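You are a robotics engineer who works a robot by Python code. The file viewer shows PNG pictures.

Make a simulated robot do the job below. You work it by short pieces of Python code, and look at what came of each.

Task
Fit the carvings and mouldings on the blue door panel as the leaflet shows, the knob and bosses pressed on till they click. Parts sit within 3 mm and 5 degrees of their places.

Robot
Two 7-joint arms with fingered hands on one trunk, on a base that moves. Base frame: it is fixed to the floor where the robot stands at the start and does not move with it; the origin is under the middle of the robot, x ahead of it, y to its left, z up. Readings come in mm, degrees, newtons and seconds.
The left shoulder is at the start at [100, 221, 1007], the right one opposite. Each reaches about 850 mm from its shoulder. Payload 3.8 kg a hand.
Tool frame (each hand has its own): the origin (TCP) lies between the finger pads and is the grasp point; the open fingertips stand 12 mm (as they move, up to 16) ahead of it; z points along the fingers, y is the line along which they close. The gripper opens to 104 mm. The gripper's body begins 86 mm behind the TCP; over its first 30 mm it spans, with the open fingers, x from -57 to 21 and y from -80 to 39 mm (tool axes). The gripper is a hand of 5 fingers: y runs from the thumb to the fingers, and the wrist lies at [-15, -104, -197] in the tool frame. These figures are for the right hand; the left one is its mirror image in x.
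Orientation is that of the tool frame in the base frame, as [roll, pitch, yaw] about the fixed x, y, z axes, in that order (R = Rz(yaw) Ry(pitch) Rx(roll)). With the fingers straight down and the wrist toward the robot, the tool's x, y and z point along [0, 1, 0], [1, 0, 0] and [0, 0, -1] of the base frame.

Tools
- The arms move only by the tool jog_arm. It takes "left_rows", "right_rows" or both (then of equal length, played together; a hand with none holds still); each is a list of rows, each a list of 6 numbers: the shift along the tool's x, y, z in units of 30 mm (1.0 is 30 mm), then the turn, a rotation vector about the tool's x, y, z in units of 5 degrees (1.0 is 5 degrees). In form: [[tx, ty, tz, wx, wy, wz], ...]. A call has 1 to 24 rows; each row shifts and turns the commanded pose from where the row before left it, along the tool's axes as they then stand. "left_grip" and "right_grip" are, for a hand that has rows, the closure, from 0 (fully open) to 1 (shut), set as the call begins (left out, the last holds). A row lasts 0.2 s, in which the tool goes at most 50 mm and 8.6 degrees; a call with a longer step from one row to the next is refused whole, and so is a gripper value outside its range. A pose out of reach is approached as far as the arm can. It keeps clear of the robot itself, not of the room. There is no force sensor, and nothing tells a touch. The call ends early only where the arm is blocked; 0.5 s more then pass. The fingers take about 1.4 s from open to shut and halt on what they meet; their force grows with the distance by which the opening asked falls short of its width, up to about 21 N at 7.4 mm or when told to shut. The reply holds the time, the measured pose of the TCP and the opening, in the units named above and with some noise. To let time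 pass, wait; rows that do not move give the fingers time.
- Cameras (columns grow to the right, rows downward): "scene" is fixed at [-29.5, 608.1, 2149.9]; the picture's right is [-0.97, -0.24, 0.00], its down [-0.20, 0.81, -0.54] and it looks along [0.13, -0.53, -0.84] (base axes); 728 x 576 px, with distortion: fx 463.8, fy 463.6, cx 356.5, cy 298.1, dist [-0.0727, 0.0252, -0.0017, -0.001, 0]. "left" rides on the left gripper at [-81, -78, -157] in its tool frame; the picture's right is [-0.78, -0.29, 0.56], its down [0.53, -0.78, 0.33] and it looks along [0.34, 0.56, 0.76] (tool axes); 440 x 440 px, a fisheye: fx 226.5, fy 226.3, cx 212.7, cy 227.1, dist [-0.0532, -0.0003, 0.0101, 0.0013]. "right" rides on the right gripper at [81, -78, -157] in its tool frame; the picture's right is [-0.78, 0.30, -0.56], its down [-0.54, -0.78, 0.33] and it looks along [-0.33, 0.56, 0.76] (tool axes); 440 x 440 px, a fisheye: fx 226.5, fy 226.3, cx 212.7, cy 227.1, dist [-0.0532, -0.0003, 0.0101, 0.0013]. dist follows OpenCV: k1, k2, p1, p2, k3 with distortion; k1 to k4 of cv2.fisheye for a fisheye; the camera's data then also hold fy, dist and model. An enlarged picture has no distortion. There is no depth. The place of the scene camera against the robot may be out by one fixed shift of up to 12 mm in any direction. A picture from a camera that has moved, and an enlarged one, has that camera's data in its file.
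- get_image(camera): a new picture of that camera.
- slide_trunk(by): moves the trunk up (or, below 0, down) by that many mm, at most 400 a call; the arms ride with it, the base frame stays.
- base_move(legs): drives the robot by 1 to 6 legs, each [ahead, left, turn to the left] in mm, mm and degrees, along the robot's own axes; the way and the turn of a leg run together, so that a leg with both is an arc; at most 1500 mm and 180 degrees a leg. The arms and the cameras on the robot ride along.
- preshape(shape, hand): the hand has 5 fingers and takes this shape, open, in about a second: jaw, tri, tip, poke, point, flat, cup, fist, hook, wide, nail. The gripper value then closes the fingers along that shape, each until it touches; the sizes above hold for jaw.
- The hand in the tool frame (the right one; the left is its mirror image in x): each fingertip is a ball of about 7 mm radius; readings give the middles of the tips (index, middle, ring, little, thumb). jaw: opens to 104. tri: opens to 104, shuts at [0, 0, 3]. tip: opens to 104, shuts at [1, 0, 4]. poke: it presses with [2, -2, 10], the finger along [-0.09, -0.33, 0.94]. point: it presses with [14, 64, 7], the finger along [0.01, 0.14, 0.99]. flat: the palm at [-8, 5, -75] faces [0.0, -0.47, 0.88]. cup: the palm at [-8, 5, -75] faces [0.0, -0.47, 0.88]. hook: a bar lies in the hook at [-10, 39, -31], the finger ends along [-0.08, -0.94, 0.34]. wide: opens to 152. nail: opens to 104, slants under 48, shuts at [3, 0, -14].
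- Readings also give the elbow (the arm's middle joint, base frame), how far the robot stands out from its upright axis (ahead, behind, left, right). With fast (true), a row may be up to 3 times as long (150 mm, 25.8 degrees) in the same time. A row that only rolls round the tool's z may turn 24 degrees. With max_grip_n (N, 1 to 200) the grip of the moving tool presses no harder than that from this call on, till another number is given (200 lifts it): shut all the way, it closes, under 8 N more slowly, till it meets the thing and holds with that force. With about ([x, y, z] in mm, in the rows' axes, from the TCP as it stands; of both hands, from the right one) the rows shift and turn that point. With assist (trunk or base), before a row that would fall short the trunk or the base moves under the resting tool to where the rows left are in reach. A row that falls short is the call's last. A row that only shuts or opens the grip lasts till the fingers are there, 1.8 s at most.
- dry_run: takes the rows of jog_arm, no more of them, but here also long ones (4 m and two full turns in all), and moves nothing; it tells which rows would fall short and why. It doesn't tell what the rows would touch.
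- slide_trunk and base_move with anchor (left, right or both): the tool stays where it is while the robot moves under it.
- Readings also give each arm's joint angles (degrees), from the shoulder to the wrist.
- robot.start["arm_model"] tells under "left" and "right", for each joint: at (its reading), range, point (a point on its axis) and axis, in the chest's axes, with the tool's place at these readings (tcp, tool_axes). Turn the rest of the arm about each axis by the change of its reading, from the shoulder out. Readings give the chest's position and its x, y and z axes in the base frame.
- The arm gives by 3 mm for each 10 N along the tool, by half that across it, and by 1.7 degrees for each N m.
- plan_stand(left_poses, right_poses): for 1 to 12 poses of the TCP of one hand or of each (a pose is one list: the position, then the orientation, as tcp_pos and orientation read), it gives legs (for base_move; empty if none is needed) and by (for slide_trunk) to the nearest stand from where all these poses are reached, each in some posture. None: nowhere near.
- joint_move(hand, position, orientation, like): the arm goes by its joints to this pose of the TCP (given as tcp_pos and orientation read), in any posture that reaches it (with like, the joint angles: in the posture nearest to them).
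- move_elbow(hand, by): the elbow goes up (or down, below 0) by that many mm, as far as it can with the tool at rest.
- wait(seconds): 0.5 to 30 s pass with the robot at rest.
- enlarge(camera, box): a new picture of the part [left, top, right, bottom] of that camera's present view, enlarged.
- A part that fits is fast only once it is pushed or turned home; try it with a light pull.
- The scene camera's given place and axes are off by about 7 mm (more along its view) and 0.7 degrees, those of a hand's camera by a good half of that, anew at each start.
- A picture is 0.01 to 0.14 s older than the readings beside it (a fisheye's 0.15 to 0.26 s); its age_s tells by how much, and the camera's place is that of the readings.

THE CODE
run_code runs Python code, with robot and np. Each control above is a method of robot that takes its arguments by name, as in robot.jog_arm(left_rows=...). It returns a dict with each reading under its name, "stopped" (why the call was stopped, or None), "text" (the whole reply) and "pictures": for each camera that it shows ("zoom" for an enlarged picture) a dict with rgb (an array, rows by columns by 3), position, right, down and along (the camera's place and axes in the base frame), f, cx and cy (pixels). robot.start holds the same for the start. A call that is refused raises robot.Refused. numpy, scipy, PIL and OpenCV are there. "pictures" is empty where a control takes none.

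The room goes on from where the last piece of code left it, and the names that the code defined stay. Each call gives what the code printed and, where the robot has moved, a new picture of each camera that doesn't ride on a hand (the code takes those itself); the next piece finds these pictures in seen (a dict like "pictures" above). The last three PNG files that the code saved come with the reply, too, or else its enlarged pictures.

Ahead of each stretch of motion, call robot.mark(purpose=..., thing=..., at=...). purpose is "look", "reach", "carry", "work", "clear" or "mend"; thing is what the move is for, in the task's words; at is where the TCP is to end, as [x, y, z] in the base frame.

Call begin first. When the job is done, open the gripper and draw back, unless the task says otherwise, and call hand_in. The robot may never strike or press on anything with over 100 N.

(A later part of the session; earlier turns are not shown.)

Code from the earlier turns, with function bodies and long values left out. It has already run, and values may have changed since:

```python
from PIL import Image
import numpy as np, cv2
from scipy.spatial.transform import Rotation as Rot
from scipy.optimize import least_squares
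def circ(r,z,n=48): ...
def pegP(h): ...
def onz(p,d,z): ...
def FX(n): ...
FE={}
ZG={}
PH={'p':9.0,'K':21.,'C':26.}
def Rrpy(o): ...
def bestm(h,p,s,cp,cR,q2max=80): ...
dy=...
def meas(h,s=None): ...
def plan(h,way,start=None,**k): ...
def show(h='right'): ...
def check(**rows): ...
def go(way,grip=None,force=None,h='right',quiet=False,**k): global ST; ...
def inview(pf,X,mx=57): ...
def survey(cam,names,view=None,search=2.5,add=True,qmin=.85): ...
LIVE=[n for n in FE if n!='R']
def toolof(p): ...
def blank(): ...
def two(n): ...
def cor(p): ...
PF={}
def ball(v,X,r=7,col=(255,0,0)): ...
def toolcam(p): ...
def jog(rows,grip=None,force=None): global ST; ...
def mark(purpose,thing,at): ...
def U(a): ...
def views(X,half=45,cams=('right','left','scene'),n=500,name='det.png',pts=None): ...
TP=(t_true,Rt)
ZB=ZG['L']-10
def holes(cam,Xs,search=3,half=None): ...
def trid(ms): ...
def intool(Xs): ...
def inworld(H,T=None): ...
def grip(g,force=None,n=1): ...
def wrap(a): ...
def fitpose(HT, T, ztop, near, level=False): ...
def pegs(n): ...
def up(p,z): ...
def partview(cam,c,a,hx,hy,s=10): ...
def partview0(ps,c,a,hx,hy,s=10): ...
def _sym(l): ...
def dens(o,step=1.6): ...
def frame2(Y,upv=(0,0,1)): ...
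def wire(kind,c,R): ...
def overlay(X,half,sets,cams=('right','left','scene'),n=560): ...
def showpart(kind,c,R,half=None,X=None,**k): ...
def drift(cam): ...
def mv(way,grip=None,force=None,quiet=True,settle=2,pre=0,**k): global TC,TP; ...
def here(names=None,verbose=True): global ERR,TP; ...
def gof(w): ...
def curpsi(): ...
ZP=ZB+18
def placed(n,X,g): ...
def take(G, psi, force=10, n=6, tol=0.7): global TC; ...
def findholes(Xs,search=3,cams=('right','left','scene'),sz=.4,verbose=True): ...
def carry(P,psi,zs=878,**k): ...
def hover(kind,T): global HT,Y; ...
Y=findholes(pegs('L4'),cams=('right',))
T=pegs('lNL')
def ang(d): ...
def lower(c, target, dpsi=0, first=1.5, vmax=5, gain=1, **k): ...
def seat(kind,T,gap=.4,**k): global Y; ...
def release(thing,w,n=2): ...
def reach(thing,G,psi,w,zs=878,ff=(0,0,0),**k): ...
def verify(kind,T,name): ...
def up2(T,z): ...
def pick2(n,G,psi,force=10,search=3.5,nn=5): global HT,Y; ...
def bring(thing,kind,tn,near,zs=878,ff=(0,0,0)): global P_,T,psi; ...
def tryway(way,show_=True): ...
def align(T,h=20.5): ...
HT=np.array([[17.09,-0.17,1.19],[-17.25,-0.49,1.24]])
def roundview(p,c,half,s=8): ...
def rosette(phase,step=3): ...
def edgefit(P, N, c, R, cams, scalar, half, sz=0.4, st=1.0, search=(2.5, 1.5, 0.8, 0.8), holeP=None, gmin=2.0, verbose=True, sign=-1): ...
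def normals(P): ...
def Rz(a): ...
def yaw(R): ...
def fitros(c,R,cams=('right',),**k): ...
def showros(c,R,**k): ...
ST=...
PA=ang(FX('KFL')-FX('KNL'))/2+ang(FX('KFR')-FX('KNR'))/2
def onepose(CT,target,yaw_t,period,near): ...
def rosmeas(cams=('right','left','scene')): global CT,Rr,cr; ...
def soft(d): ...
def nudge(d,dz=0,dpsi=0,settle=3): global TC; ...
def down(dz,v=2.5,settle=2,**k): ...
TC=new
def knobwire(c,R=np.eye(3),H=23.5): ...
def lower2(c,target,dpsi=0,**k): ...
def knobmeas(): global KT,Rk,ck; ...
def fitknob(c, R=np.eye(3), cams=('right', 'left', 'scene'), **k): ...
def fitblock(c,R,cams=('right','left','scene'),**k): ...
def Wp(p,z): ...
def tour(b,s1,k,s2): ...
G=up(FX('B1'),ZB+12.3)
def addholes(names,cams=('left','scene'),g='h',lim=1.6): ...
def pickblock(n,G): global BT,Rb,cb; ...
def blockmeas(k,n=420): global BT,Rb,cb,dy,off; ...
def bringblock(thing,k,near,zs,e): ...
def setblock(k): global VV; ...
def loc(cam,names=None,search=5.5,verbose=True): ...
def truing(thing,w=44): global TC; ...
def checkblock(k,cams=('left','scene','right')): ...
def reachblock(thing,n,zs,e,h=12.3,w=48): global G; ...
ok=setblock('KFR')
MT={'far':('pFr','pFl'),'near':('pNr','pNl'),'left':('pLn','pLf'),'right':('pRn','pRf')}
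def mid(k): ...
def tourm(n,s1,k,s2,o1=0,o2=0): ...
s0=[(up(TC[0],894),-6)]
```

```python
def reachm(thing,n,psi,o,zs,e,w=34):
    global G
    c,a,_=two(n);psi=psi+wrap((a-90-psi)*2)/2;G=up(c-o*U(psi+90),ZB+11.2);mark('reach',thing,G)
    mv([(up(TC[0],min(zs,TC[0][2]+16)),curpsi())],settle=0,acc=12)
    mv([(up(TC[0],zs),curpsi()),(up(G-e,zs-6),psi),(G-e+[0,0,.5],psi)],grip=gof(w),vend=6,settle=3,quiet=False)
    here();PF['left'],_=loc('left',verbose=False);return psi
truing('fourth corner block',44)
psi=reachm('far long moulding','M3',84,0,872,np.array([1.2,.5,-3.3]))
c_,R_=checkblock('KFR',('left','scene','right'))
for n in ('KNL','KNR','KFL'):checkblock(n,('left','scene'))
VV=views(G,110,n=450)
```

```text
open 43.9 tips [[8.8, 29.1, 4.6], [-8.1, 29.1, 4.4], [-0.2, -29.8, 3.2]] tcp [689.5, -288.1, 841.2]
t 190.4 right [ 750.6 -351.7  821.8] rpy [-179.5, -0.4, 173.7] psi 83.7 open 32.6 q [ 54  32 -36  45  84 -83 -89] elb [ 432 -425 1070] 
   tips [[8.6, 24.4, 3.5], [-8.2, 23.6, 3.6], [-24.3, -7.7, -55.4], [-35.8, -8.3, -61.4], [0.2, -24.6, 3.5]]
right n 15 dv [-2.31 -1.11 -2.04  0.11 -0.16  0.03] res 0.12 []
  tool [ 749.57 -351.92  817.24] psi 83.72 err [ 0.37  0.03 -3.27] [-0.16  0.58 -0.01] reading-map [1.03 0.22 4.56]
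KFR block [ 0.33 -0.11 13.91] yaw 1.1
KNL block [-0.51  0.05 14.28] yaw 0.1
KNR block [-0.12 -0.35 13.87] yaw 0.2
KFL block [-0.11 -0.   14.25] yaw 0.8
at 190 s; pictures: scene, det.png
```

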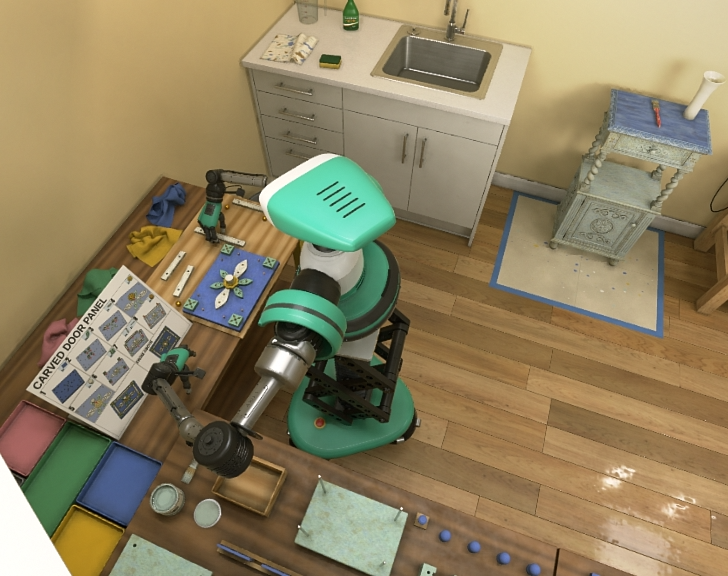

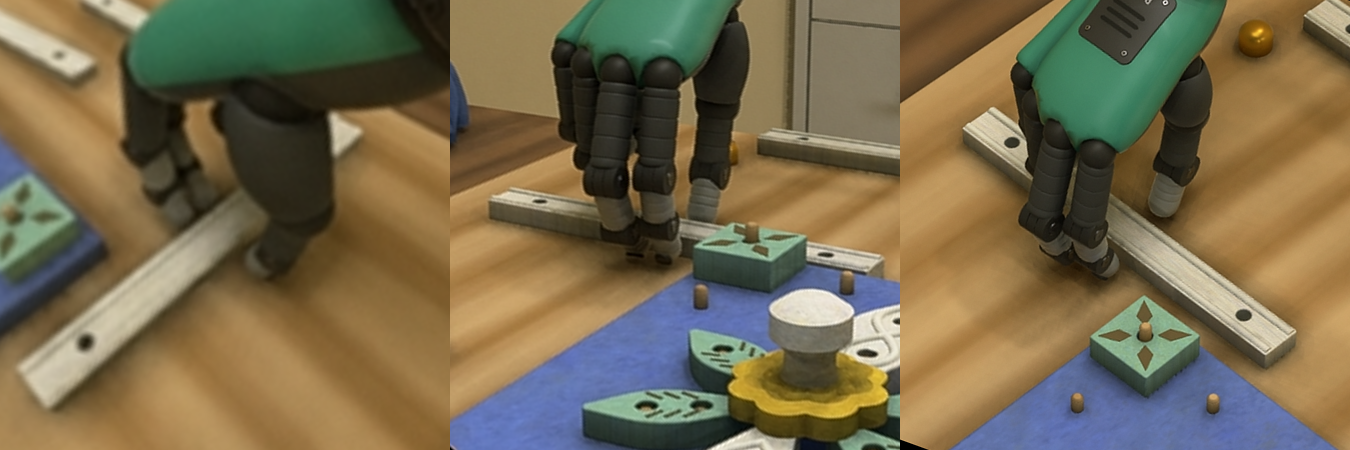

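```python
def pickm(n,psi,force=14):
    global Y,HT
    take(G,psi,force,7)
    for k in 'bt':LIVE.remove(n+k)
    here(verbose=False)
    Y=findholes(pegs(n),search=6,sz=.1)
    if any(y is None for y in Y): print('holes not found');return False
    HT=intool(Y);o=np.argsort(HT[:,0]);HT=HT[o];Y=[Y[i] for i in o];print('HT',HT.ravel(),'len %.2f'%np.linalg.norm(HT[1]-HT[0]));return 13<ST['right_opening']<23
def showm(kind,n=330):
    c,R=frame2(Y);t,b=wire(kind,c,R);rows=[]
    for y,s in zip(Y,(-1,1)):
        X=y+s*8*R[:,0]-[0,0,8];vs=overlay(X,32,[(t,(255,0,0)),(b,(255,255,0))],n=n)
        r=np.hstack([v['rgb'] for v in vs]);rows.append(np.pad(r,((0,0),(0,3*n-r.shape[1]),(0,0))))
    Image.fromarray(np.hstack(rows)).save('det.png')
def mmeas(kind,sz=1.5,search=4,show_=True):
    global Y,HT,D,dy
    here();PF['left'],_=loc('left',verbose=False)
    X=inworld(HT);Yn=findholes(X,search=search,sz=sz)
    ok=all(y is not None for y in Yn);Y=np.array([y if y is not None else x for y,x in zip(Yn,X)]);HT=intool(Y)
    D=Y-up2(T,ZP+10);dy=wrap(ang(Y[1]-Y[0])-ang(T[1]-T[0]))
    print('to pegs',D[0],D[1],'yaw %.2f'%dy,'len %.2f'%np.linalg.norm(Y[1]-Y[0]),'HT',HT.ravel(),ST['right_opening'])
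    if show_:showm(kind)
    return ok
def bringm(thing,kind,k,near,e,zs=898,gap=19):
    global T
    T=np.array([FX(n) for n in MT[k]])
    if (T[1]-T[0])@U(near+90)<0:T=T[::-1]
    for n in MT[k]:LIVE.remove(n)
    P_,psi=fitpose(HT,T,ZP+10+gap,near);print(P_,psi)
    mark('carry',thing,P_-[0,0,gap]);carry(P_-e,psi-.15,zs,quiet=False,blend=14)
    return mmeas(kind)
print(pickm('M3',psi));showm('Ml')
```

```text
corr [ 0.    0.   -0.53] 0 open 15.6 tips [[9.5, 15.2, 4.0], [-7.1, 14.7, 3.7], [1.0, -17.6, 3.5]]
  hole 0 moved [-0.39 -0.66  0.05] | r[-0.4 -0.6] q1.00 l[ 0.  -1.4] q1.00 s[-0.7 -0.5] q1.00
  hole 1 moved [-0.91 -3.77  0.07] | l[-0.3 -4.7] q0.97 s[-1.2 -3.6] q1.00
HT [-80.92  -2.78   0.47  80.46   0.13   1.94] len 161.40
True
at 193 s; pictures: scene, det.png
```

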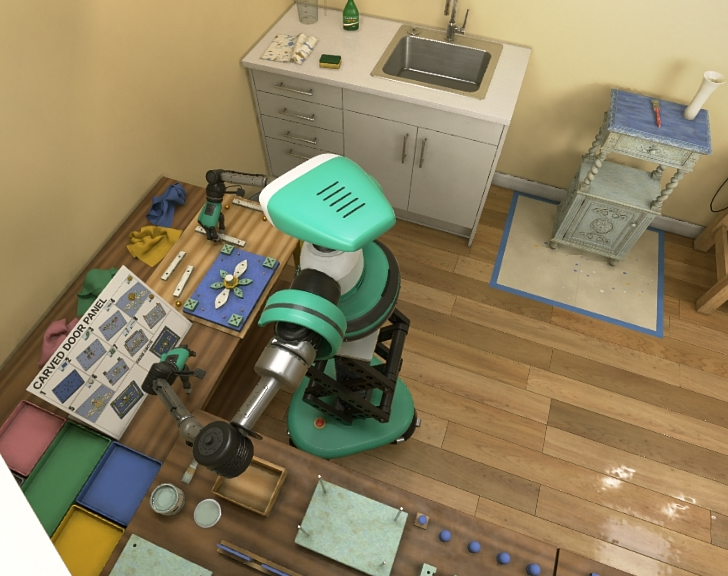

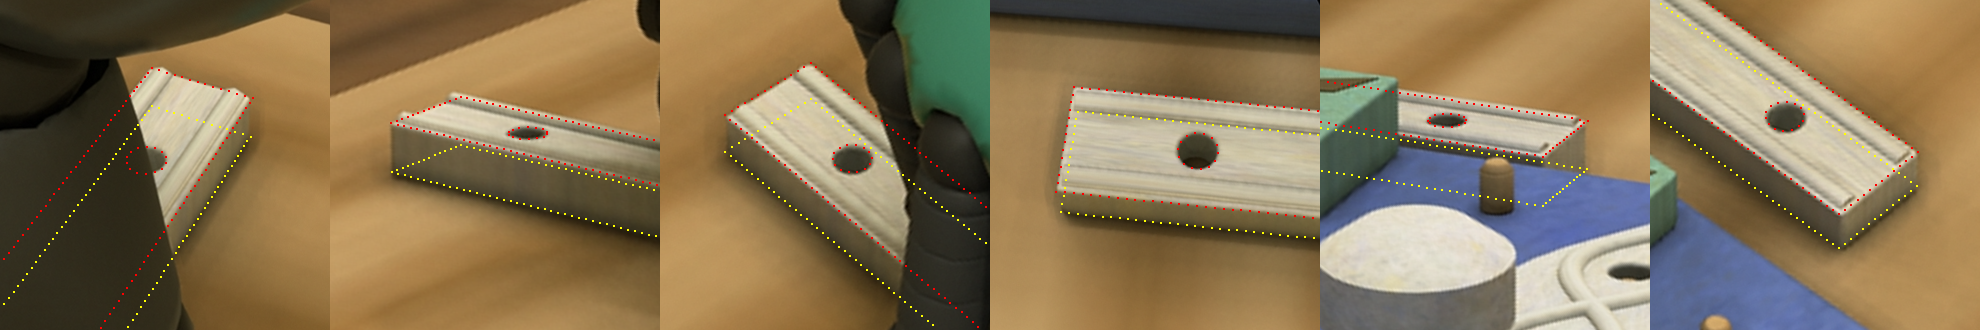

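```python
print(bringm('far long moulding','Ml','far',-6,np.array([1.4,.6,-3.6]),gap=20))
```

```text
[ 700.67 -162.77  854.71] -5.145181097941418
t 197.1 right [ 702.2 -163.2  860.6] rpy [-179.8, 0.1, 85.0] psi -5.0 open 15.6 q [ 34  28 -46 105  12 -82  53] elb [ 374 -402  999] 
   tips [[9.5, 15.2, 4.0], [-7.1, 14.7, 3.7], [-25.3, -4.6, -65.4], [-37.5, -5.7, -70.9], [-0.2, -16.5, 3.2]]
right n 17 dv [ 0.12  0.09 -1.    0.05  0.09 -0.07] res 0.14 []
  tool [ 700.47 -162.62  855.36] psi -4.97 err [ 1.2   0.75 -2.95] [-0.02 -0.05  0.32] reading-map [ 1.73 -0.58  5.24]
  hole 0 moved [ 0.78  1.06 -0.  ] | l[0.8 1.1] q1.00
  hole 1 moved [-1.06 -0.09  0.08] | r[-1.  -0.1] q1.00 l[-0.9 -0.2] q1.00 s[-1.  -0.2] q1.00
to pegs [ 0.82  1.13 21.4 ] [-1.49  0.13 19.99] yaw 0.78 len 160.08 HT [-79.79  -2.09   0.47  80.27  -0.92   1.85] 15.6
True
at 197 s; pictures: scene, det.png
```

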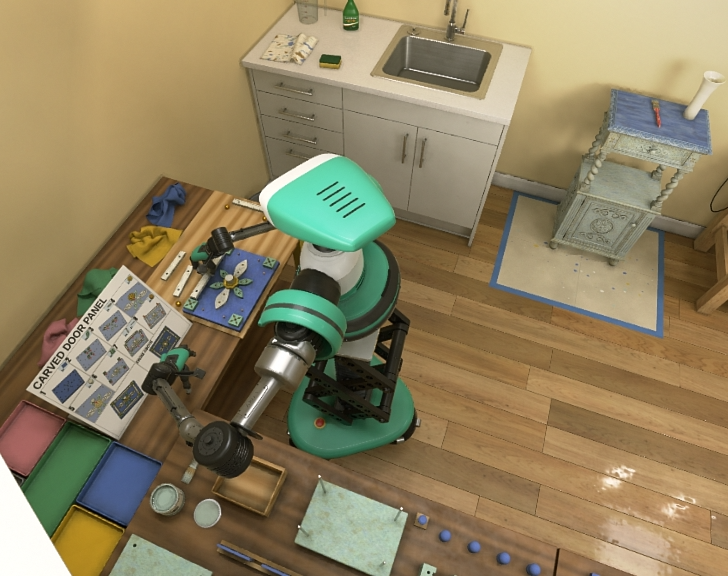

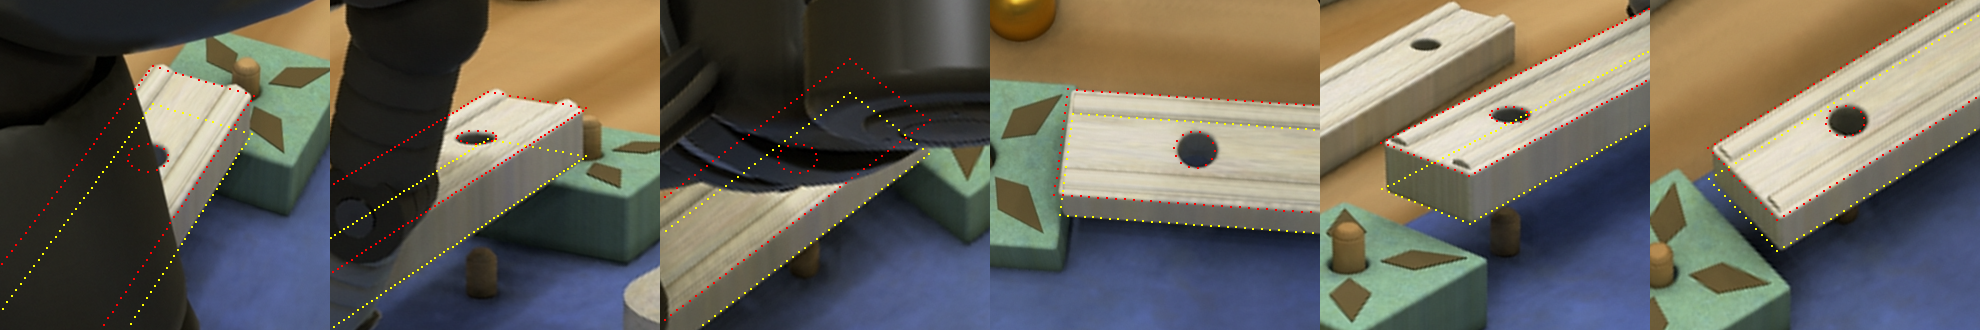

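```python
src19=r'''
def fitpair(Xs,L,search=4,sz=1.5,cams=('right','left','scene')):
    R={c:holes(c,Xs,search) for c in cams};ob=[(i,m) for c in cams for i,m in enumerate(R[c]) if m and m['q']>.66]
    Xs=np.array(Xs);W={'right':.12,'left':.15,'scene':.2}
    def res(x):
        Y=x.reshape(2,3);r=np.concatenate([np.cross(Y[i]-m['p']['position'],m['d'])/W[m['p']['cam']] for i,m in ob]);r=np.sign(r)*np.sqrt(9*np.log1p(r*r/9))
        return np.r_[r,(np.linalg.norm(Y[1]-Y[0])-L)/.1,((Y-Xs)/[4,4,sz]).ravel()]
    r=least_squares(res,Xs.ravel());Y=r.x.reshape(2,3)
    print('  seen',' '.join('%d%s %.2f'%(i,m['p']['cam'][0],np.linalg.norm(np.cross(Y[i]-m['p']['position'],m['d']))) for i,m in ob))
    return Y,len({i for i,m in ob})==2
def mmeas(kind,sz=1.5,search=4,show_=True):
    global Y,HT,D,dy
    here();PF['left'],_=loc('left',verbose=False)
    Y,ok=fitpair(inworld(HT),{'Ml':161.45,'Ms':81.12}[kind],search,sz);HT=intool(Y)
    D=Y-up2(T,ZP+10);dy=wrap(ang(Y[1]-Y[0])-ang(T[1]-T[0]))
    print('to pegs',D[0],D[1],'yaw %.2f'%dy,'HT',HT.ravel(),ST['right_opening'])
    if show_:showm(kind)
    return ok
def mstep(gap,g=.85,gl=1.,level=True,settle=3,v=3,first=None):
    # bring the lower end to this gap; turn about the moulding's middle
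    c=Y.mean(0);d=Y[1]-Y[0];h=np.r_[d[:2],0];h/=np.linalg.norm(h);tl=np.cross(d/np.linalg.norm(d),h)*(.8 if level and abs(d[2])>.8 else 0)
    Rr=Rz(-dy*g)@Rot.from_rotvec(tl).as_matrix();low=c[2]-ZP-10-abs(d[2])/2*(.2 if tl.any() else 1)
    o=TP[0]-c;dd=np.r_[soft(-D.mean(0)[:2])*gl,gap-low]+Rr@o-o;P=TC[0]+dd;R=Rr@TC[1];print('step',dd,'yaw %.2f'%(-dy*g),'tilt',np.degrees(tl))
    if first is None:mv([(P,R)],vmax=v,wmax=1.5,acc=2.5,settle=settle)
    else:mv([(up(P,TC[0][2]-first),R),(P,R)],vmax=v,wmax=1.5,acc=2.5,blend=.3,settle=settle)
'''
exec(src19)
mmeas('Ml',show_=False)
mstep(15.5)
mmeas('Ml')
```

```text
right n 17 dv [ 0.11  0.09 -1.    0.05  0.09 -0.07] res 0.14 []
  tool [ 700.47 -162.62  855.36] psi -4.97 err [ 1.2   0.75 -2.95] [-0.02 -0.05  0.32] reading-map [ 1.73 -0.58  5.24]
  seen 1r 0.03 0l 0.01 1l 0.04 1s 0.13
to pegs [ 1.43 -0.34 20.86] [-1.41  0.1  19.77] yaw 1.02 HT [-81.19  -1.36   1.02  80.25  -0.83   2.07] 15.6
step [ 0.    0.04 -4.7 ] yaw -0.87 tilt [ 0.31 -0.03  0.  ]
right n 18 dv [ 1.1  -0.64 -0.54  0.06  0.05 -0.12] res 0.12 []
  tool [ 700.19 -163.17  849.71] psi -6.00 err [ 0.92  0.16 -3.9 ] [-0.36  0.03  0.16] reading-map [0.91 0.77 5.19]
  seen 1r 0.04 0l 0.00 1l 0.03 1s 0.11
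to pegs [-0.61 -0.65 15.25] [-0.16 -0.54 13.85] yaw -0.15 HT [-81.16  -1.67   1.03  80.28  -0.74   2.28] 14.6
at 198 s; pictures: scene, det.png
```

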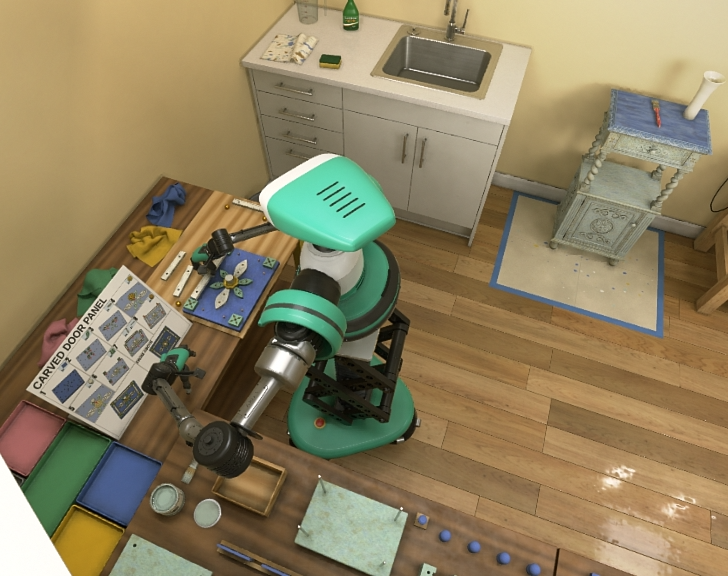

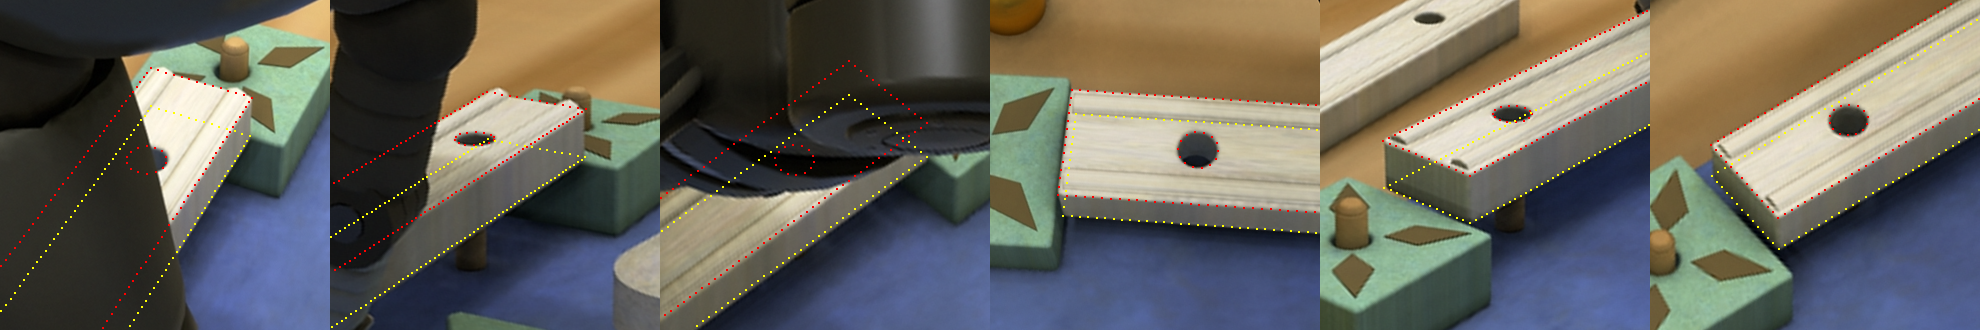

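```python
def mseat(kind):
    h0=HT[:,2].copy()
    mstep(5,level=False,settle=2,first=1.2);ok=mmeas(kind)
    if not ok or np.abs(HT[:,2]-h0).max()>1.3 or np.linalg.norm(D[:,:2],axis=1).max()>1.6:print('not engaged');return False
    mstep(0.0,g=.5,gl=.5,level=False,settle=2);mmeas(kind)
    return D[:,2].max()<2.5
print(mseat('Ml'))
```

```text
step [ 0.21  0.33 -8.85] yaw 0.13 tilt [ 0. -0.  0.]
right n 18 dv [-0.68  0.21 -1.06  0.13  0.12  0.01] res 0.12 []
  tool [ 700.56 -162.41  842.09] psi -5.99 err [ 1.08  0.59 -2.66] [-0.36  0.06  0.04] reading-map [0.34 0.31 4.91]
  seen 1r 0.06 0l 0.00 1l 0.10 1s 0.18
to pegs [-0.36  0.21  7.6 ] [0.18 0.31 6.39] yaw -0.18 HT [-81.06  -1.81   1.07  80.38  -0.76   2.13] 14.6
step [ 0.02 -0.07 -6.39] yaw 0.09 tilt [ 0. -0.  0.]
right n 18 dv [-1.65  0.79 -0.55  0.08 -0.07 -0.08] res 0.14 []
  tool [ 700.94 -163.05  835.13] psi -5.96 err [ 1.44  0.02 -3.24] [-0.36  0.   -0.02] reading-map [ 0.26 -0.65  5.67]
  seen 1r 0.01 0l 0.01 1l 0.09 1s 0.18
to pegs [ 0.02 -0.51 -0.02] [ 0.19 -0.37  0.21] yaw -0.05 HT [-81.15  -1.85   1.7   80.3   -1.1    1.35] 14.6
True
at 201 s; pictures: scene, det.png
```

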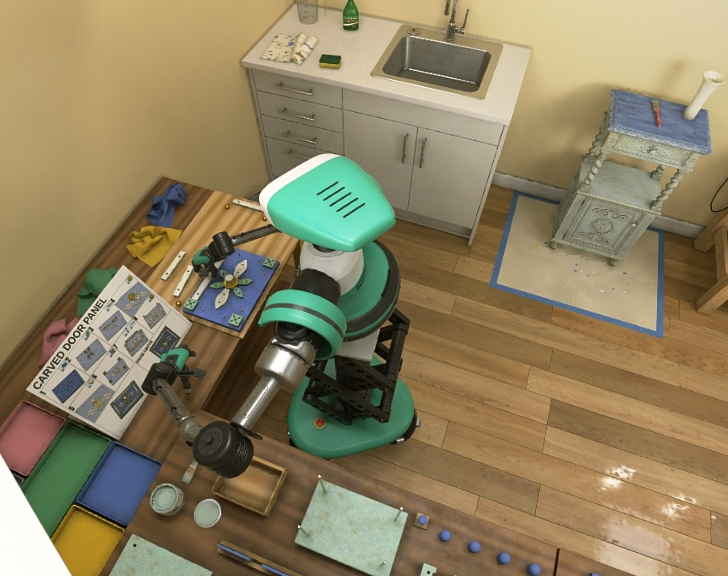

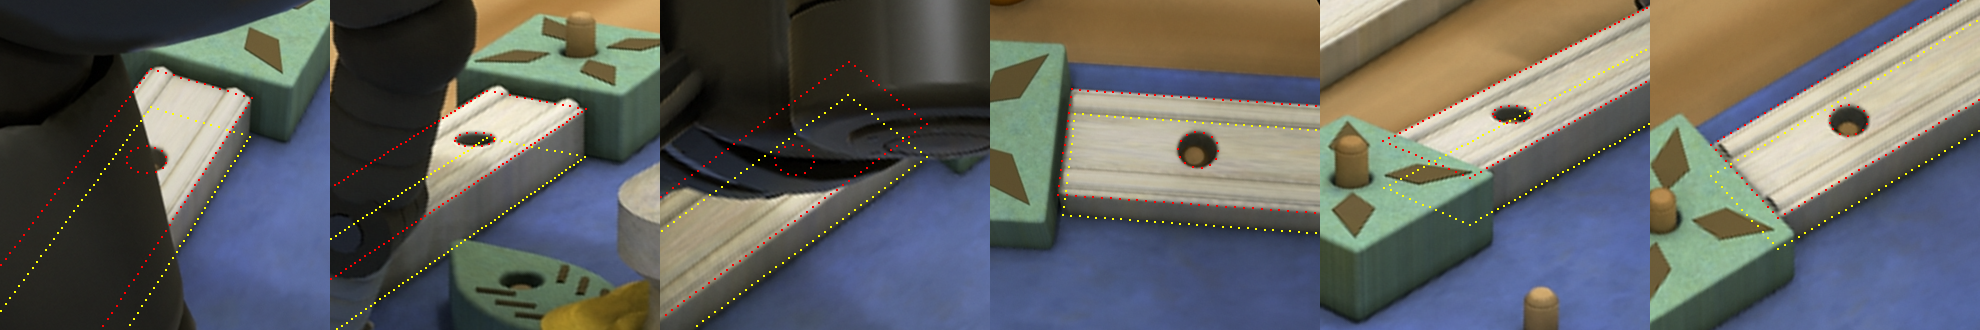

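```python
release('far long moulding',33)
def reachm(thing,n,psi,o,zs,e):
    global G
    c,a,_=two(n);psi=psi+wrap((a-90-psi)*2)/2;G=up(c-o*U(psi+90),ZB+11.2);mark('reach',thing,G)
    mv([(up(TC[0],zs),curpsi()),(up(G-e,zs-6),psi),(G-e+[0,0,.5],psi)],vend=6,settle=3,quiet=False,blend=18)
    here();PF['left'],_=loc('left',verbose=False);return psi
psi=reachm('right short moulding','M2',-6,30,876,np.array([1.7,.4,-3.5]))
addholes(['pFl','pFr'])
if np.linalg.norm((TP[0]-G)[:2])<3.5 and abs(TP[0][2]-G[2])<2.5:
    print(pickm('M2',psi));showm('Ms')
else: views(G,60)
```

```text
open 31.1 tips [[8.1, 23.7, 4.4], [-8.8, 23.7, 4.1], [-0.1, -24.0, 2.6]] tcp [701.1, -163.8, 840.9]
t 205.2 right [ 859.4 -215.   821.2] rpy [-179.8, 0.3, 83.5] psi -6.5 open 34.5 q [ 52  14 -44  57  18 -59  37] elb [ 448 -339 1045] 
   tips [[8.4, 22.6, 4.2], [-8.8, 23.7, 4.1], [-25.4, -7.2, -56.3], [-36.3, -8.1, -62.3], [-0.1, -24.0, 2.6]]
right n 3 dv [ 1.93  0.67 -0.4   0.05  0.02 -0.04] res 0.12 []
  tool [ 857.79 -215.6   816.93] psi -6.38 err [ 3.27 -0.41 -3.77] [-0.26 -0.06  0.13] reading-map [1.61 0.6  4.27]
pFl [ 0.1 -0.4  0. ]; pFr [-0.4 -0.1 -0. ]; 
corr [-1.57  0.81  0.  ] 0 open 17.3 tips [[7.9, 13.5, 2.8], [-9.1, 13.8, 2.5], [-0.7, -17.0, 2.8]]
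right n 2 dv [-0.39  0.13  0.8   0.04 -0.02 -0.05] res 0.07 []
  hole 0 moved [-1.42  0.38  0.11] | r[-1.4  0.4] q1.00 l[-0.6 -0.4] q1.00 s[-1.5  0.2] q1.00
  hole 1 moved [-2.44  0.47 -0.  ] | r[-2.4  0.5] q0.77
HT [-10.71  -1.91   0.6   70.48  -0.72   0.17] len 81.20
True
at 207 s; pictures: scene, det.png
```

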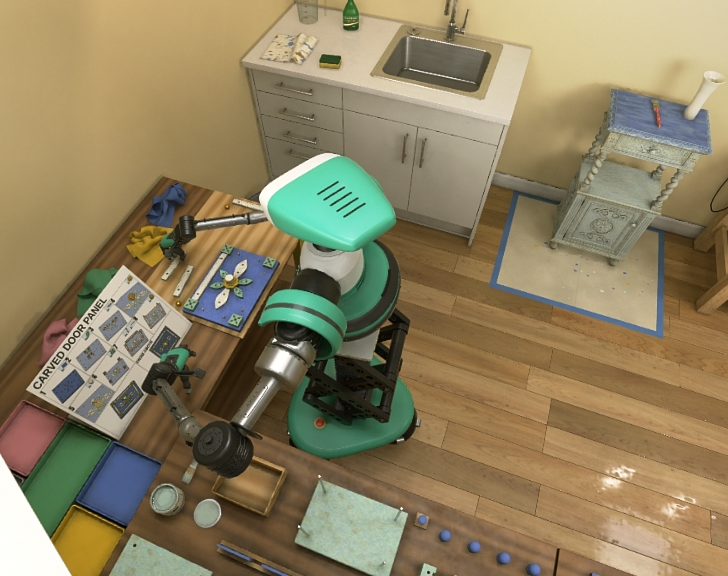

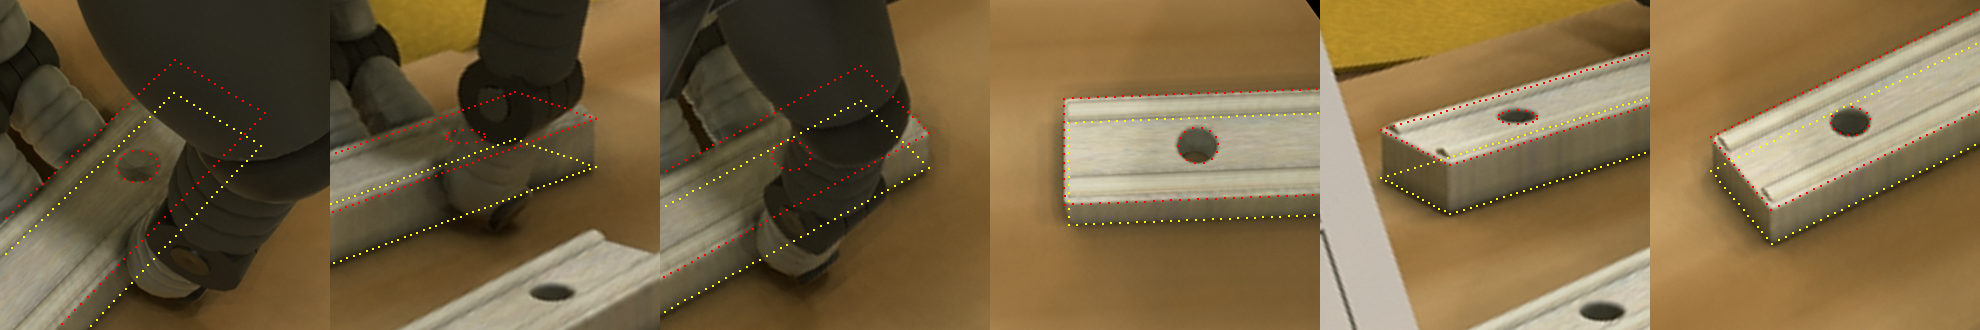

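```python
def model(n):
    f=FE[n]
    if f['kind']=='peg':return pegP(PH[f['g']])
    if 'P' in f:return f['P']
    return circ(3.75,0)
ZG['d']=ZP+14.05
def adddiamonds(ks=('KNL','KNR','KFL','KFR'),cams=('left','scene')):
    for k in ks:
        c_,R_=fitblock(up(FX(k),ZG['d']),Rz(PA),cams,sz=.1,st=.1,verbose=False);a=yaw(R_);print(k,(c_-FX(k))[:2],'%.1f'%(a-PA),end='; ')
        for i in range(4):
            u,v=U(a+45+90*i),U(a+135+90*i);n='d%s%d'%(k,i)
            FE[n]=dict(xy=(c_+13*u)[:2],g='d',kind='hole',P=np.array([-7*u,-.9*u+3.6*v,8.9*u,-.9*u-3.6*v]))
            if n not in LIVE:LIVE.append(n)
    print()
adddiamonds()
for c in ('scene','left'):
    ms=survey(c,[n for n in LIVE if n[0]=='d'],add=False);print(c,len(ms),np.mean([m['dr'] for n,m in ms]),np.abs([(onz(m['p'],m['d'],FX(n)[2])-FX(n))[:2] for n,m in ms]).mean(0))
print(bringm('right short moulding','Ms','right',84,np.array([.9,.3,-3.2]),zs=886,gap=20))
```

```text
KNL [-0.52 -0.14] 0.1; KNR [-0.28 -0.18] 0.3; KFL [-0.03 -0.1 ] 0.6; KFR [0.04 0.1 ] 1.1; 
scene 16 0.18393441334420751 [0.43 0.4 ]
left 14 0.18727011347233818 [0.74 1.62]
[ 631.05 -279.65  853.89] 84.63275340126813
t 211.2 right [ 633.2 -280.2  860.1] rpy [-179.7, -0.3, 174.6] psi 84.6 open 17.4 q [ 32  52 -34  96  89 -74 -63] elb [ 335 -504 1060] 
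   tips [[9.4, 14.3, 4.6], [-9.1, 13.8, 2.5], [-24.8, -4.2, -65.3], [-37.5, -6.7, -70.3], [-0.5, -18.2, 2.4]]
right n 24 dv [-1.66 -3.73 -2.22 -0.04 -0.21 -0.05] res 0.18 []
  tool [ 631.65 -279.98  855.18] psi 84.78 err [ 1.5  -0.03 -1.91] [-0.29  0.49  0.29] reading-map [ 1.55 -0.22  4.92]
left n 29 dv [-0.04  1.76 -0.94  0.14  0.04  0.07] res 0.28 [('dKFL0', 0.6), ('dKFL2', 0.6)]
  seen 0r 0.01 1r 0.17 1l 0.15 1s 0.29
to pegs [ 0.5  -0.41 21.38] [ 0.37 -2.39 19.88] yaw 1.40 HT [-10.61  -2.03   0.22  70.49  -2.61   2.38] 17.4
True
at 211 s; pictures: scene, det.png
```

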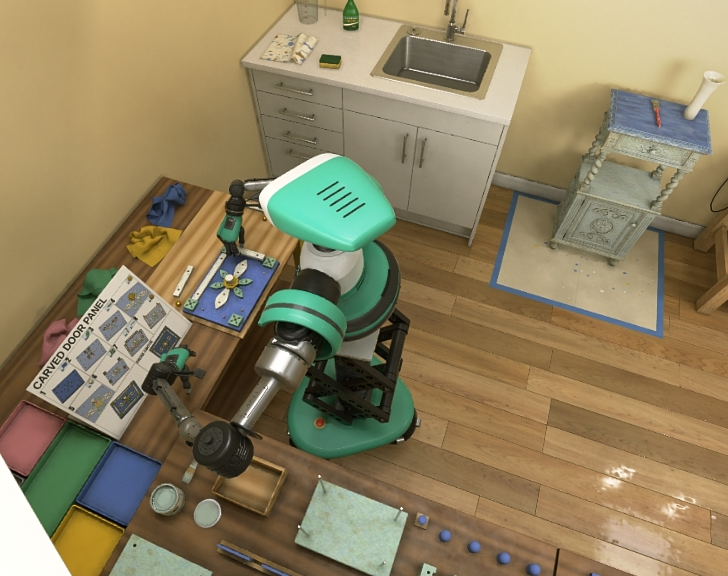

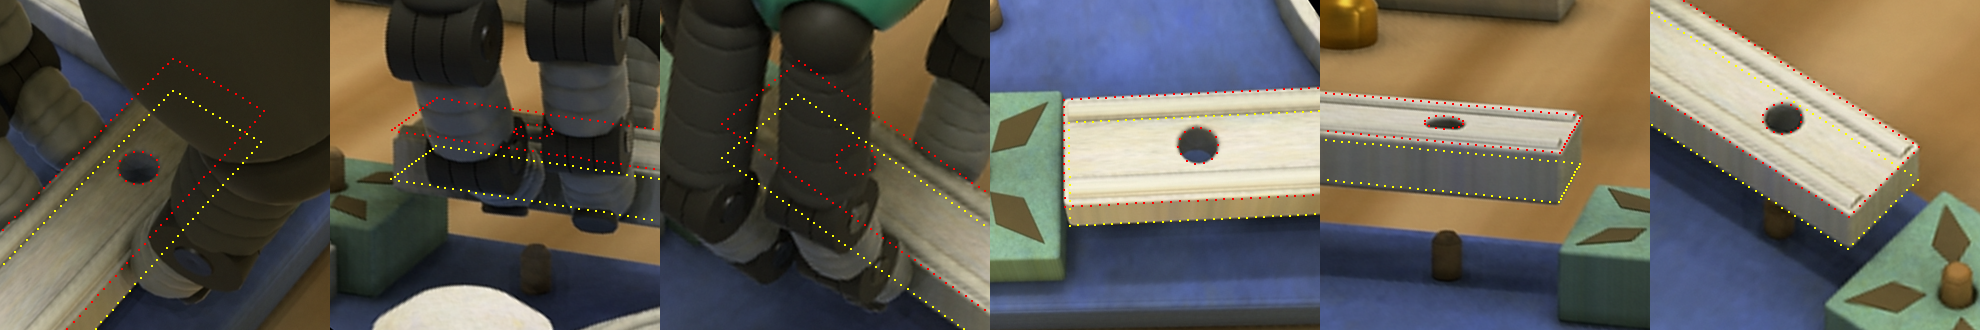

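```python
dn=[n for n in LIVE if n[0]=='d'];other=[n for n in LIVE if n[0]!='d']
loc('left',other)
for c in ('scene','left'):
    ms=survey(c,dn,add=False)
    print(c,[(dz,np.round(np.mean([np.linalg.norm(np.cross(FX(n)+[0,0,dz]-m['p']['position'],m['d'])) for n,m in ms]),2)) for dz in (0,.3,.5,.7,.9,1.1)])
ZG['d']=ZP+14.05+.7
exec('''def adddiamonds(ks=('KNL','KNR','KFL','KFR'),cams=('left','scene')):
    for k in ks:
        c_,R_=fitblock(up(FX(k),ZP+14.05),Rz(PA),cams,sz=.1,st=.1,verbose=False);a=yaw(R_);print(k,(c_-FX(k))[:2],'%.1f'%(a-PA),end='; ')
        for i in range(4):
            u,v=U(a+45+90*i),U(a+135+90*i);n='d%s%d'%(k,i)
            FE[n]=dict(xy=(c_+13*u)[:2],g='d',kind='hole',P=np.array([-7.3*u,-.9*u+3.8*v,9.2*u,-.9*u-3.8*v]))
            if n not in LIVE:LIVE.append(n)
    print()''')
for n in dn:FE[n]['P']=FE[n]['P']*1.05
mmeas('Ms',show_=False);loc('left');blank()
```

```text
left n 16 dv [-0.42  1.4  -0.51  0.14  0.09  0.03] res 0.10 []
scene [(0, np.float64(0.47)), (0.3, np.float64(0.3)), (0.5, np.float64(0.19)), (0.7, np.float64(0.1)), (0.9, np.float64(0.1)), (1.1, np.float64(0.2))]
left [(0, np.float64(0.7)), (0.3, np.float64(0.5)), (0.5, np.float64(0.4)), (0.7, np.float64(0.36)), (0.9, np.float64(0.4)), (1.1, np.float64(0.52))]
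right n 24 dv [-1.97 -3.45 -2.04  0.06 -0.17  0.05] res 0.20 [('pNr', 0.7)]
  tool [ 631.54 -279.85  854.9 ] psi 84.74 err [ 1.39  0.1  -2.19] [-0.15  0.52  0.26] reading-map [ 1.66 -0.35  5.2 ]
  seen 0r 0.00 1r 0.05 1l 0.07 1s 0.27
to pegs [ 0.47 -0.24 20.94] [ 0.32 -2.41 20.19] yaw 1.54 HT [-10.69  -1.97   0.36  70.41  -2.8    1.83] 17.4
left n 28 dv [-0.43  1.78 -0.86  0.17  0.11  0.03] res 0.15 []
at 211 s; pictures: x.png
```

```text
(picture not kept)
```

```python
for c in ('scene','left','right'):
    ms=survey(c,[n for n in LIVE if n[0]=='p']+['pRn','pRf'],add=False)
    print(c,' '.join('%s%s'%(n,np.round((onz(m['p'],m['d'],FX(n)[2])-FX(n))[:2],1)) for n,m in ms))
mstep(15.5)
mmeas('Ms')
```

```text
scene pNl[-0.3 -0. ] pNr[-0.3  0.2] pLf[-0.1  0. ] pLn[-0.1  0. ]
left pNl[-0.3  0. ] pLf[-0.1 -0.1] pLn[-0.3  0.2] pRn[-0.2  0.1]
right pNl[-0.4  0.5] pNr[-0.6  0.7] pLf[-0.3  0.6] pLn[-0.3  0.6]
step [-0.24  0.04 -4.69] yaw -1.31 tilt [0. 0. 0.]
right n 24 dv [-0.86 -2.33 -1.2   0.03 -0.11 -0.02] res 0.19 [('pNr', 0.6)]
  tool [ 631.48 -280.14  850.49] psi 83.52 err [ 1.57 -0.23 -1.91] [-0.15  0.46  0.34] reading-map [1.22 0.14 4.31]
  seen 0r 0.00 1r 0.10 1l 0.10 1s 0.33
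to pegs [ 0.07 -0.9  16.58] [ 0.2  -0.3  15.58] yaw -0.44 HT [-10.42  -2.16   0.32  70.68  -1.92   1.95] 17.4
at 213 s; pictures: scene, det.png
```

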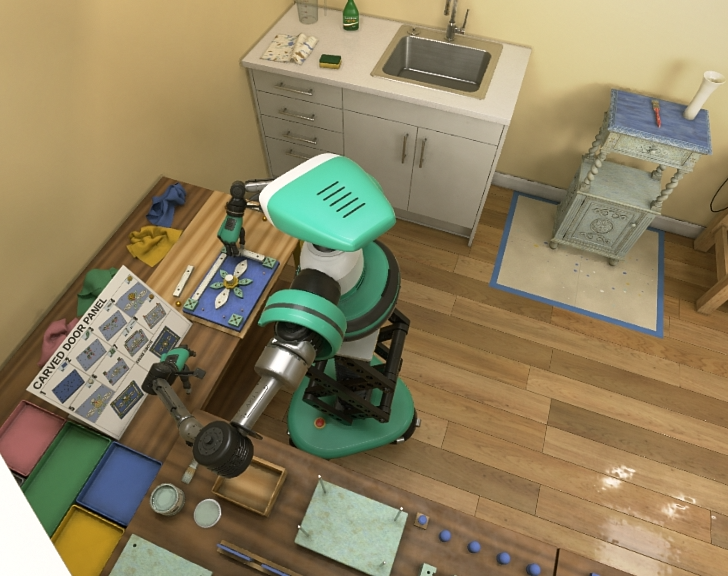

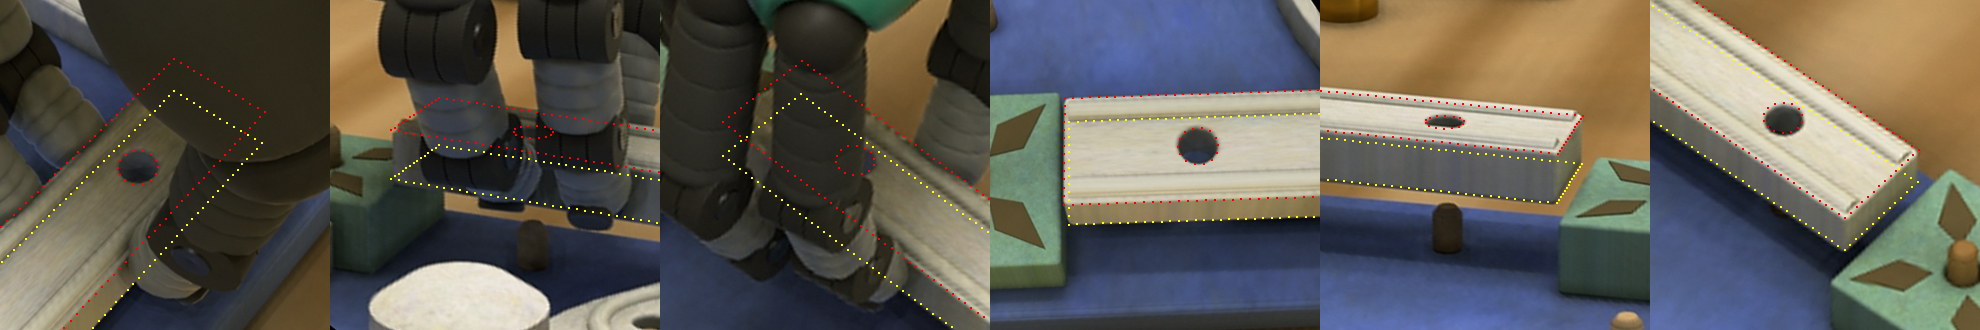

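```python
print(mseat('Ms'))
```

```text
step [ -0.07   0.53 -10.58] yaw 0.37 tilt [0. 0. 0.]
right n 24 dv [-2.96 -2.59 -0.26  0.21 -0.21 -0.01] res 0.18 [('pNr', 0.6)]
  tool [ 630.53 -278.92  839.35] psi 83.58 err [ 0.68  0.46 -2.46] [-0.16  0.55  0.03] reading-map [ 2.37 -1.28  4.95]
  seen 0r 0.00 1r 0.07 1l 0.08 1s 0.23
to pegs [-0.81  0.37  5.18] [-0.68  0.98  4.81] yaw -0.44 HT [-10.49  -2.1    0.58  70.62  -1.79   1.7 ] 17.4
step [ 0.21 -0.07 -4.81] yaw 0.22 tilt [0. 0. 0.]
right n 24 dv [-1.53 -2.63 -2.72  0.11 -0.15 -0.01] res 0.22 [('pNr', 0.7)]
  tool [ 631.02 -279.41  835.05] psi 84.02 err [ 0.96  0.05 -1.96] [-0.17  0.47  0.26] reading-map [ 3.08 -0.69  3.45]
  seen 0r 0.00 1r 0.07 1l 0.02 1s 0.18
to pegs [-0.44 -0.16  0.99] [-0.35  0.2   0.32] yaw -0.25 HT [-10.36  -2.24   0.48  70.75  -1.55   1.78] 17.3
True
at 215 s; pictures: scene, det.png
```

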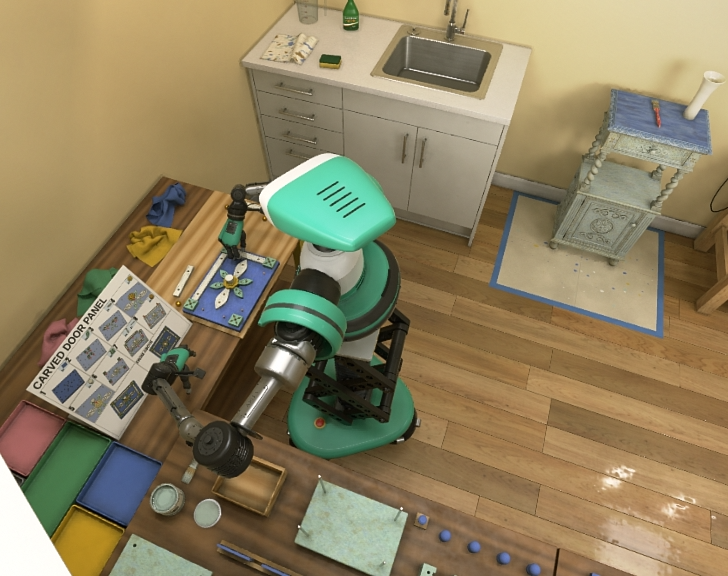

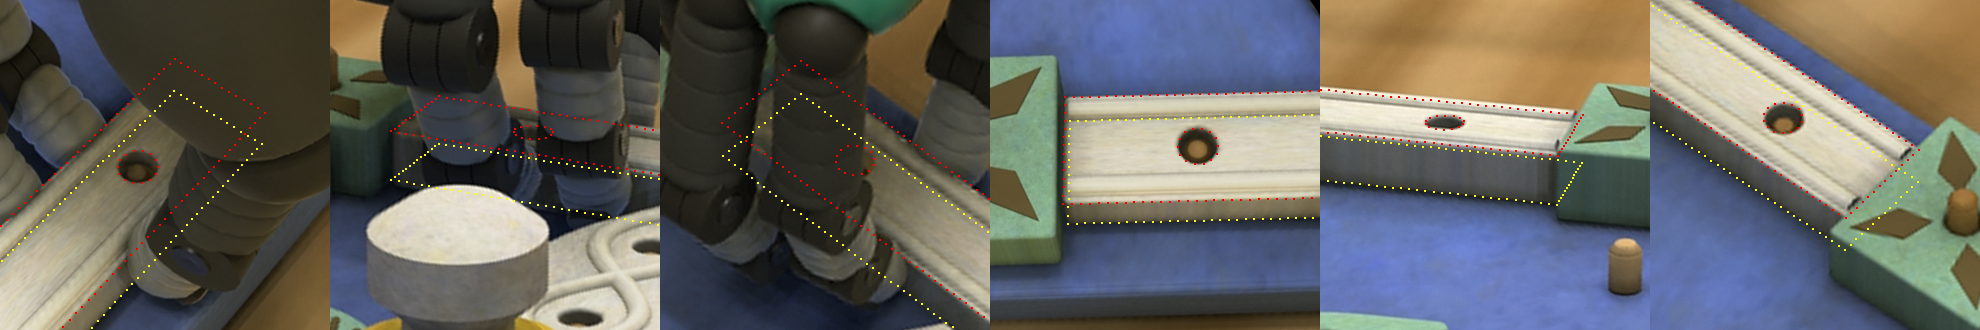

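```python
release('right short moulding',29)
def reachm(thing,n,psi,o,zs,e,w=None):
    global G
    c,a,_=two(n);psi=psi+wrap((a-90-psi)*2)/2;G=up(c-o*U(psi+90),ZB+11.2);mark('reach',thing,G)
    if w: mv([(up(TC[0],TC[0][2]+14),curpsi())],settle=0,acc=12)
    mv([(up(TC[0],zs),curpsi()),(up(G-e,zs-6),psi),(G-e+[0,0,.5],psi)],grip=gof(w) if w else None,vend=6,settle=3,quiet=False,blend=18)
    here();PF['left'],_=loc('left',verbose=False);return psi
psi=reachm('near long moulding','M4',84,0,872,np.array([1.,-.7,-2.8]),w=35)
verify('Ms',T,'right moulding');addholes(['pRn','pRf'])
if np.linalg.norm((TP[0]-G)[:2])<3.5 and abs(TP[0][2]-G[2])<2.5:
    print(pickm('M4',psi));showm('Ml')
else: views(G,60)
```

```text
open 28.2 tips [[9.5, 20.9, 3.8], [-8.5, 20.7, 4.0], [-0.3, -22.5, 3.0]] tcp [634.1, -280.1, 838.6]
t 220.6 right [ 669.5 -522.7  822.5] rpy [-179.7, -0.2, 173.9] psi 83.9 open 35.0 q [  48   48  -31   41   92  -91 -107] elb [ 382 -493 1086] 
   tips [[8.6, 24.4, 3.9], [-9.2, 25.2, 3.5], [-25.0, -6.9, -54.9], [-36.9, -8.7, -62.4], [0.0, -24.7, 2.7]]
right n 26 dv [-3.73 -1.32 -1.14  0.19 -0.12  0.01] res 0.19 [('M1t', 0.6)]
  tool [ 666.94 -523.42  816.78] psi 84.06 err [ 0.75  0.32 -3.22] [-0.08  0.49  0.25] reading-map [2.56 0.72 5.72]
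right moulding vs pegs [[-0.5, 0.3, 0.4], [-0.3, -0.2, 0.1]]
pRn [-0.3 -0.2  0.1]; pRf [-0.4  0.   0.1]; 
corr [0. 0. 0.] 0 open 18.0 tips [[8.9, 15.0, 4.2], [-8.5, 14.7, 3.9], [0.4, -17.6, 1.6]]
  hole 0 moved [-0.18 -0.36  0.19] | r[-0.3 -0.2] q1.00 l[ 0.3 -2.5] q0.82
  hole 1 moved [0.  0.1 0.1] | l[ 0.4 -1.4] q0.84 s[0.1 0.3] q1.00
HT [-81.25  -1.23   0.63  80.35  -1.22   1.88] len 161.60
True
at 223 s; pictures: scene, det.png
```

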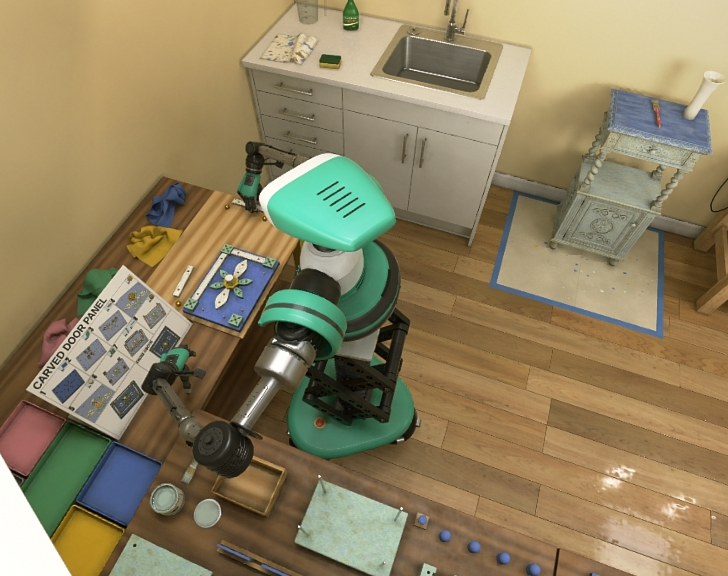

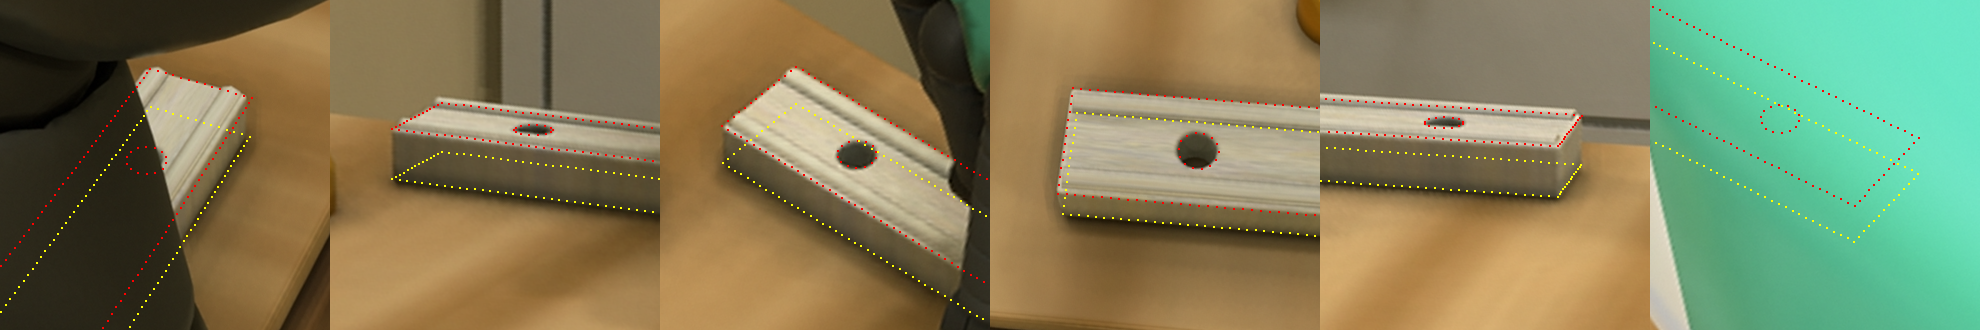

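```python
print(bringm('near long moulding','Ml','near',-6,np.array([1.3,1.0,-3.2]),gap=19.5))
```

```text
[ 531.3  -144.15  854.26] -6.155435522138447
t 227.5 right [ 533.5 -146.5  860. ] rpy [-179.6, 0.4, 84.1] psi -5.9 open 18.0 q [ 16  36 -53 134  -3 -95  65] elb [ 290 -437  978] 
   tips [[8.9, 15.0, 4.2], [-8.8, 15.6, 3.3], [-25.3, -3.9, -64.5], [-36.3, -6.0, -71.0], [1.0, -16.7, 2.1]]
right n 19 dv [-0.45 -0.2  -0.61  0.09  0.05 -0.09] res 0.16 []
  tool [ 531.04 -146.08  854.97] psi -5.94 err [ 1.03 -0.93 -2.49] [-0.43  0.32  0.37] reading-map [ 2.46 -0.42  5.03]
  seen 1r 0.09 0l 0.02 1l 0.19 1s 0.07
to pegs [-0.26 -1.87 23.29] [-0.29 -1.88 16.54] yaw 0.01 HT [-81.06  -1.54  -1.17  80.3   -0.93   4.28] 18.0
True
at 228 s; pictures: scene, det.png
```

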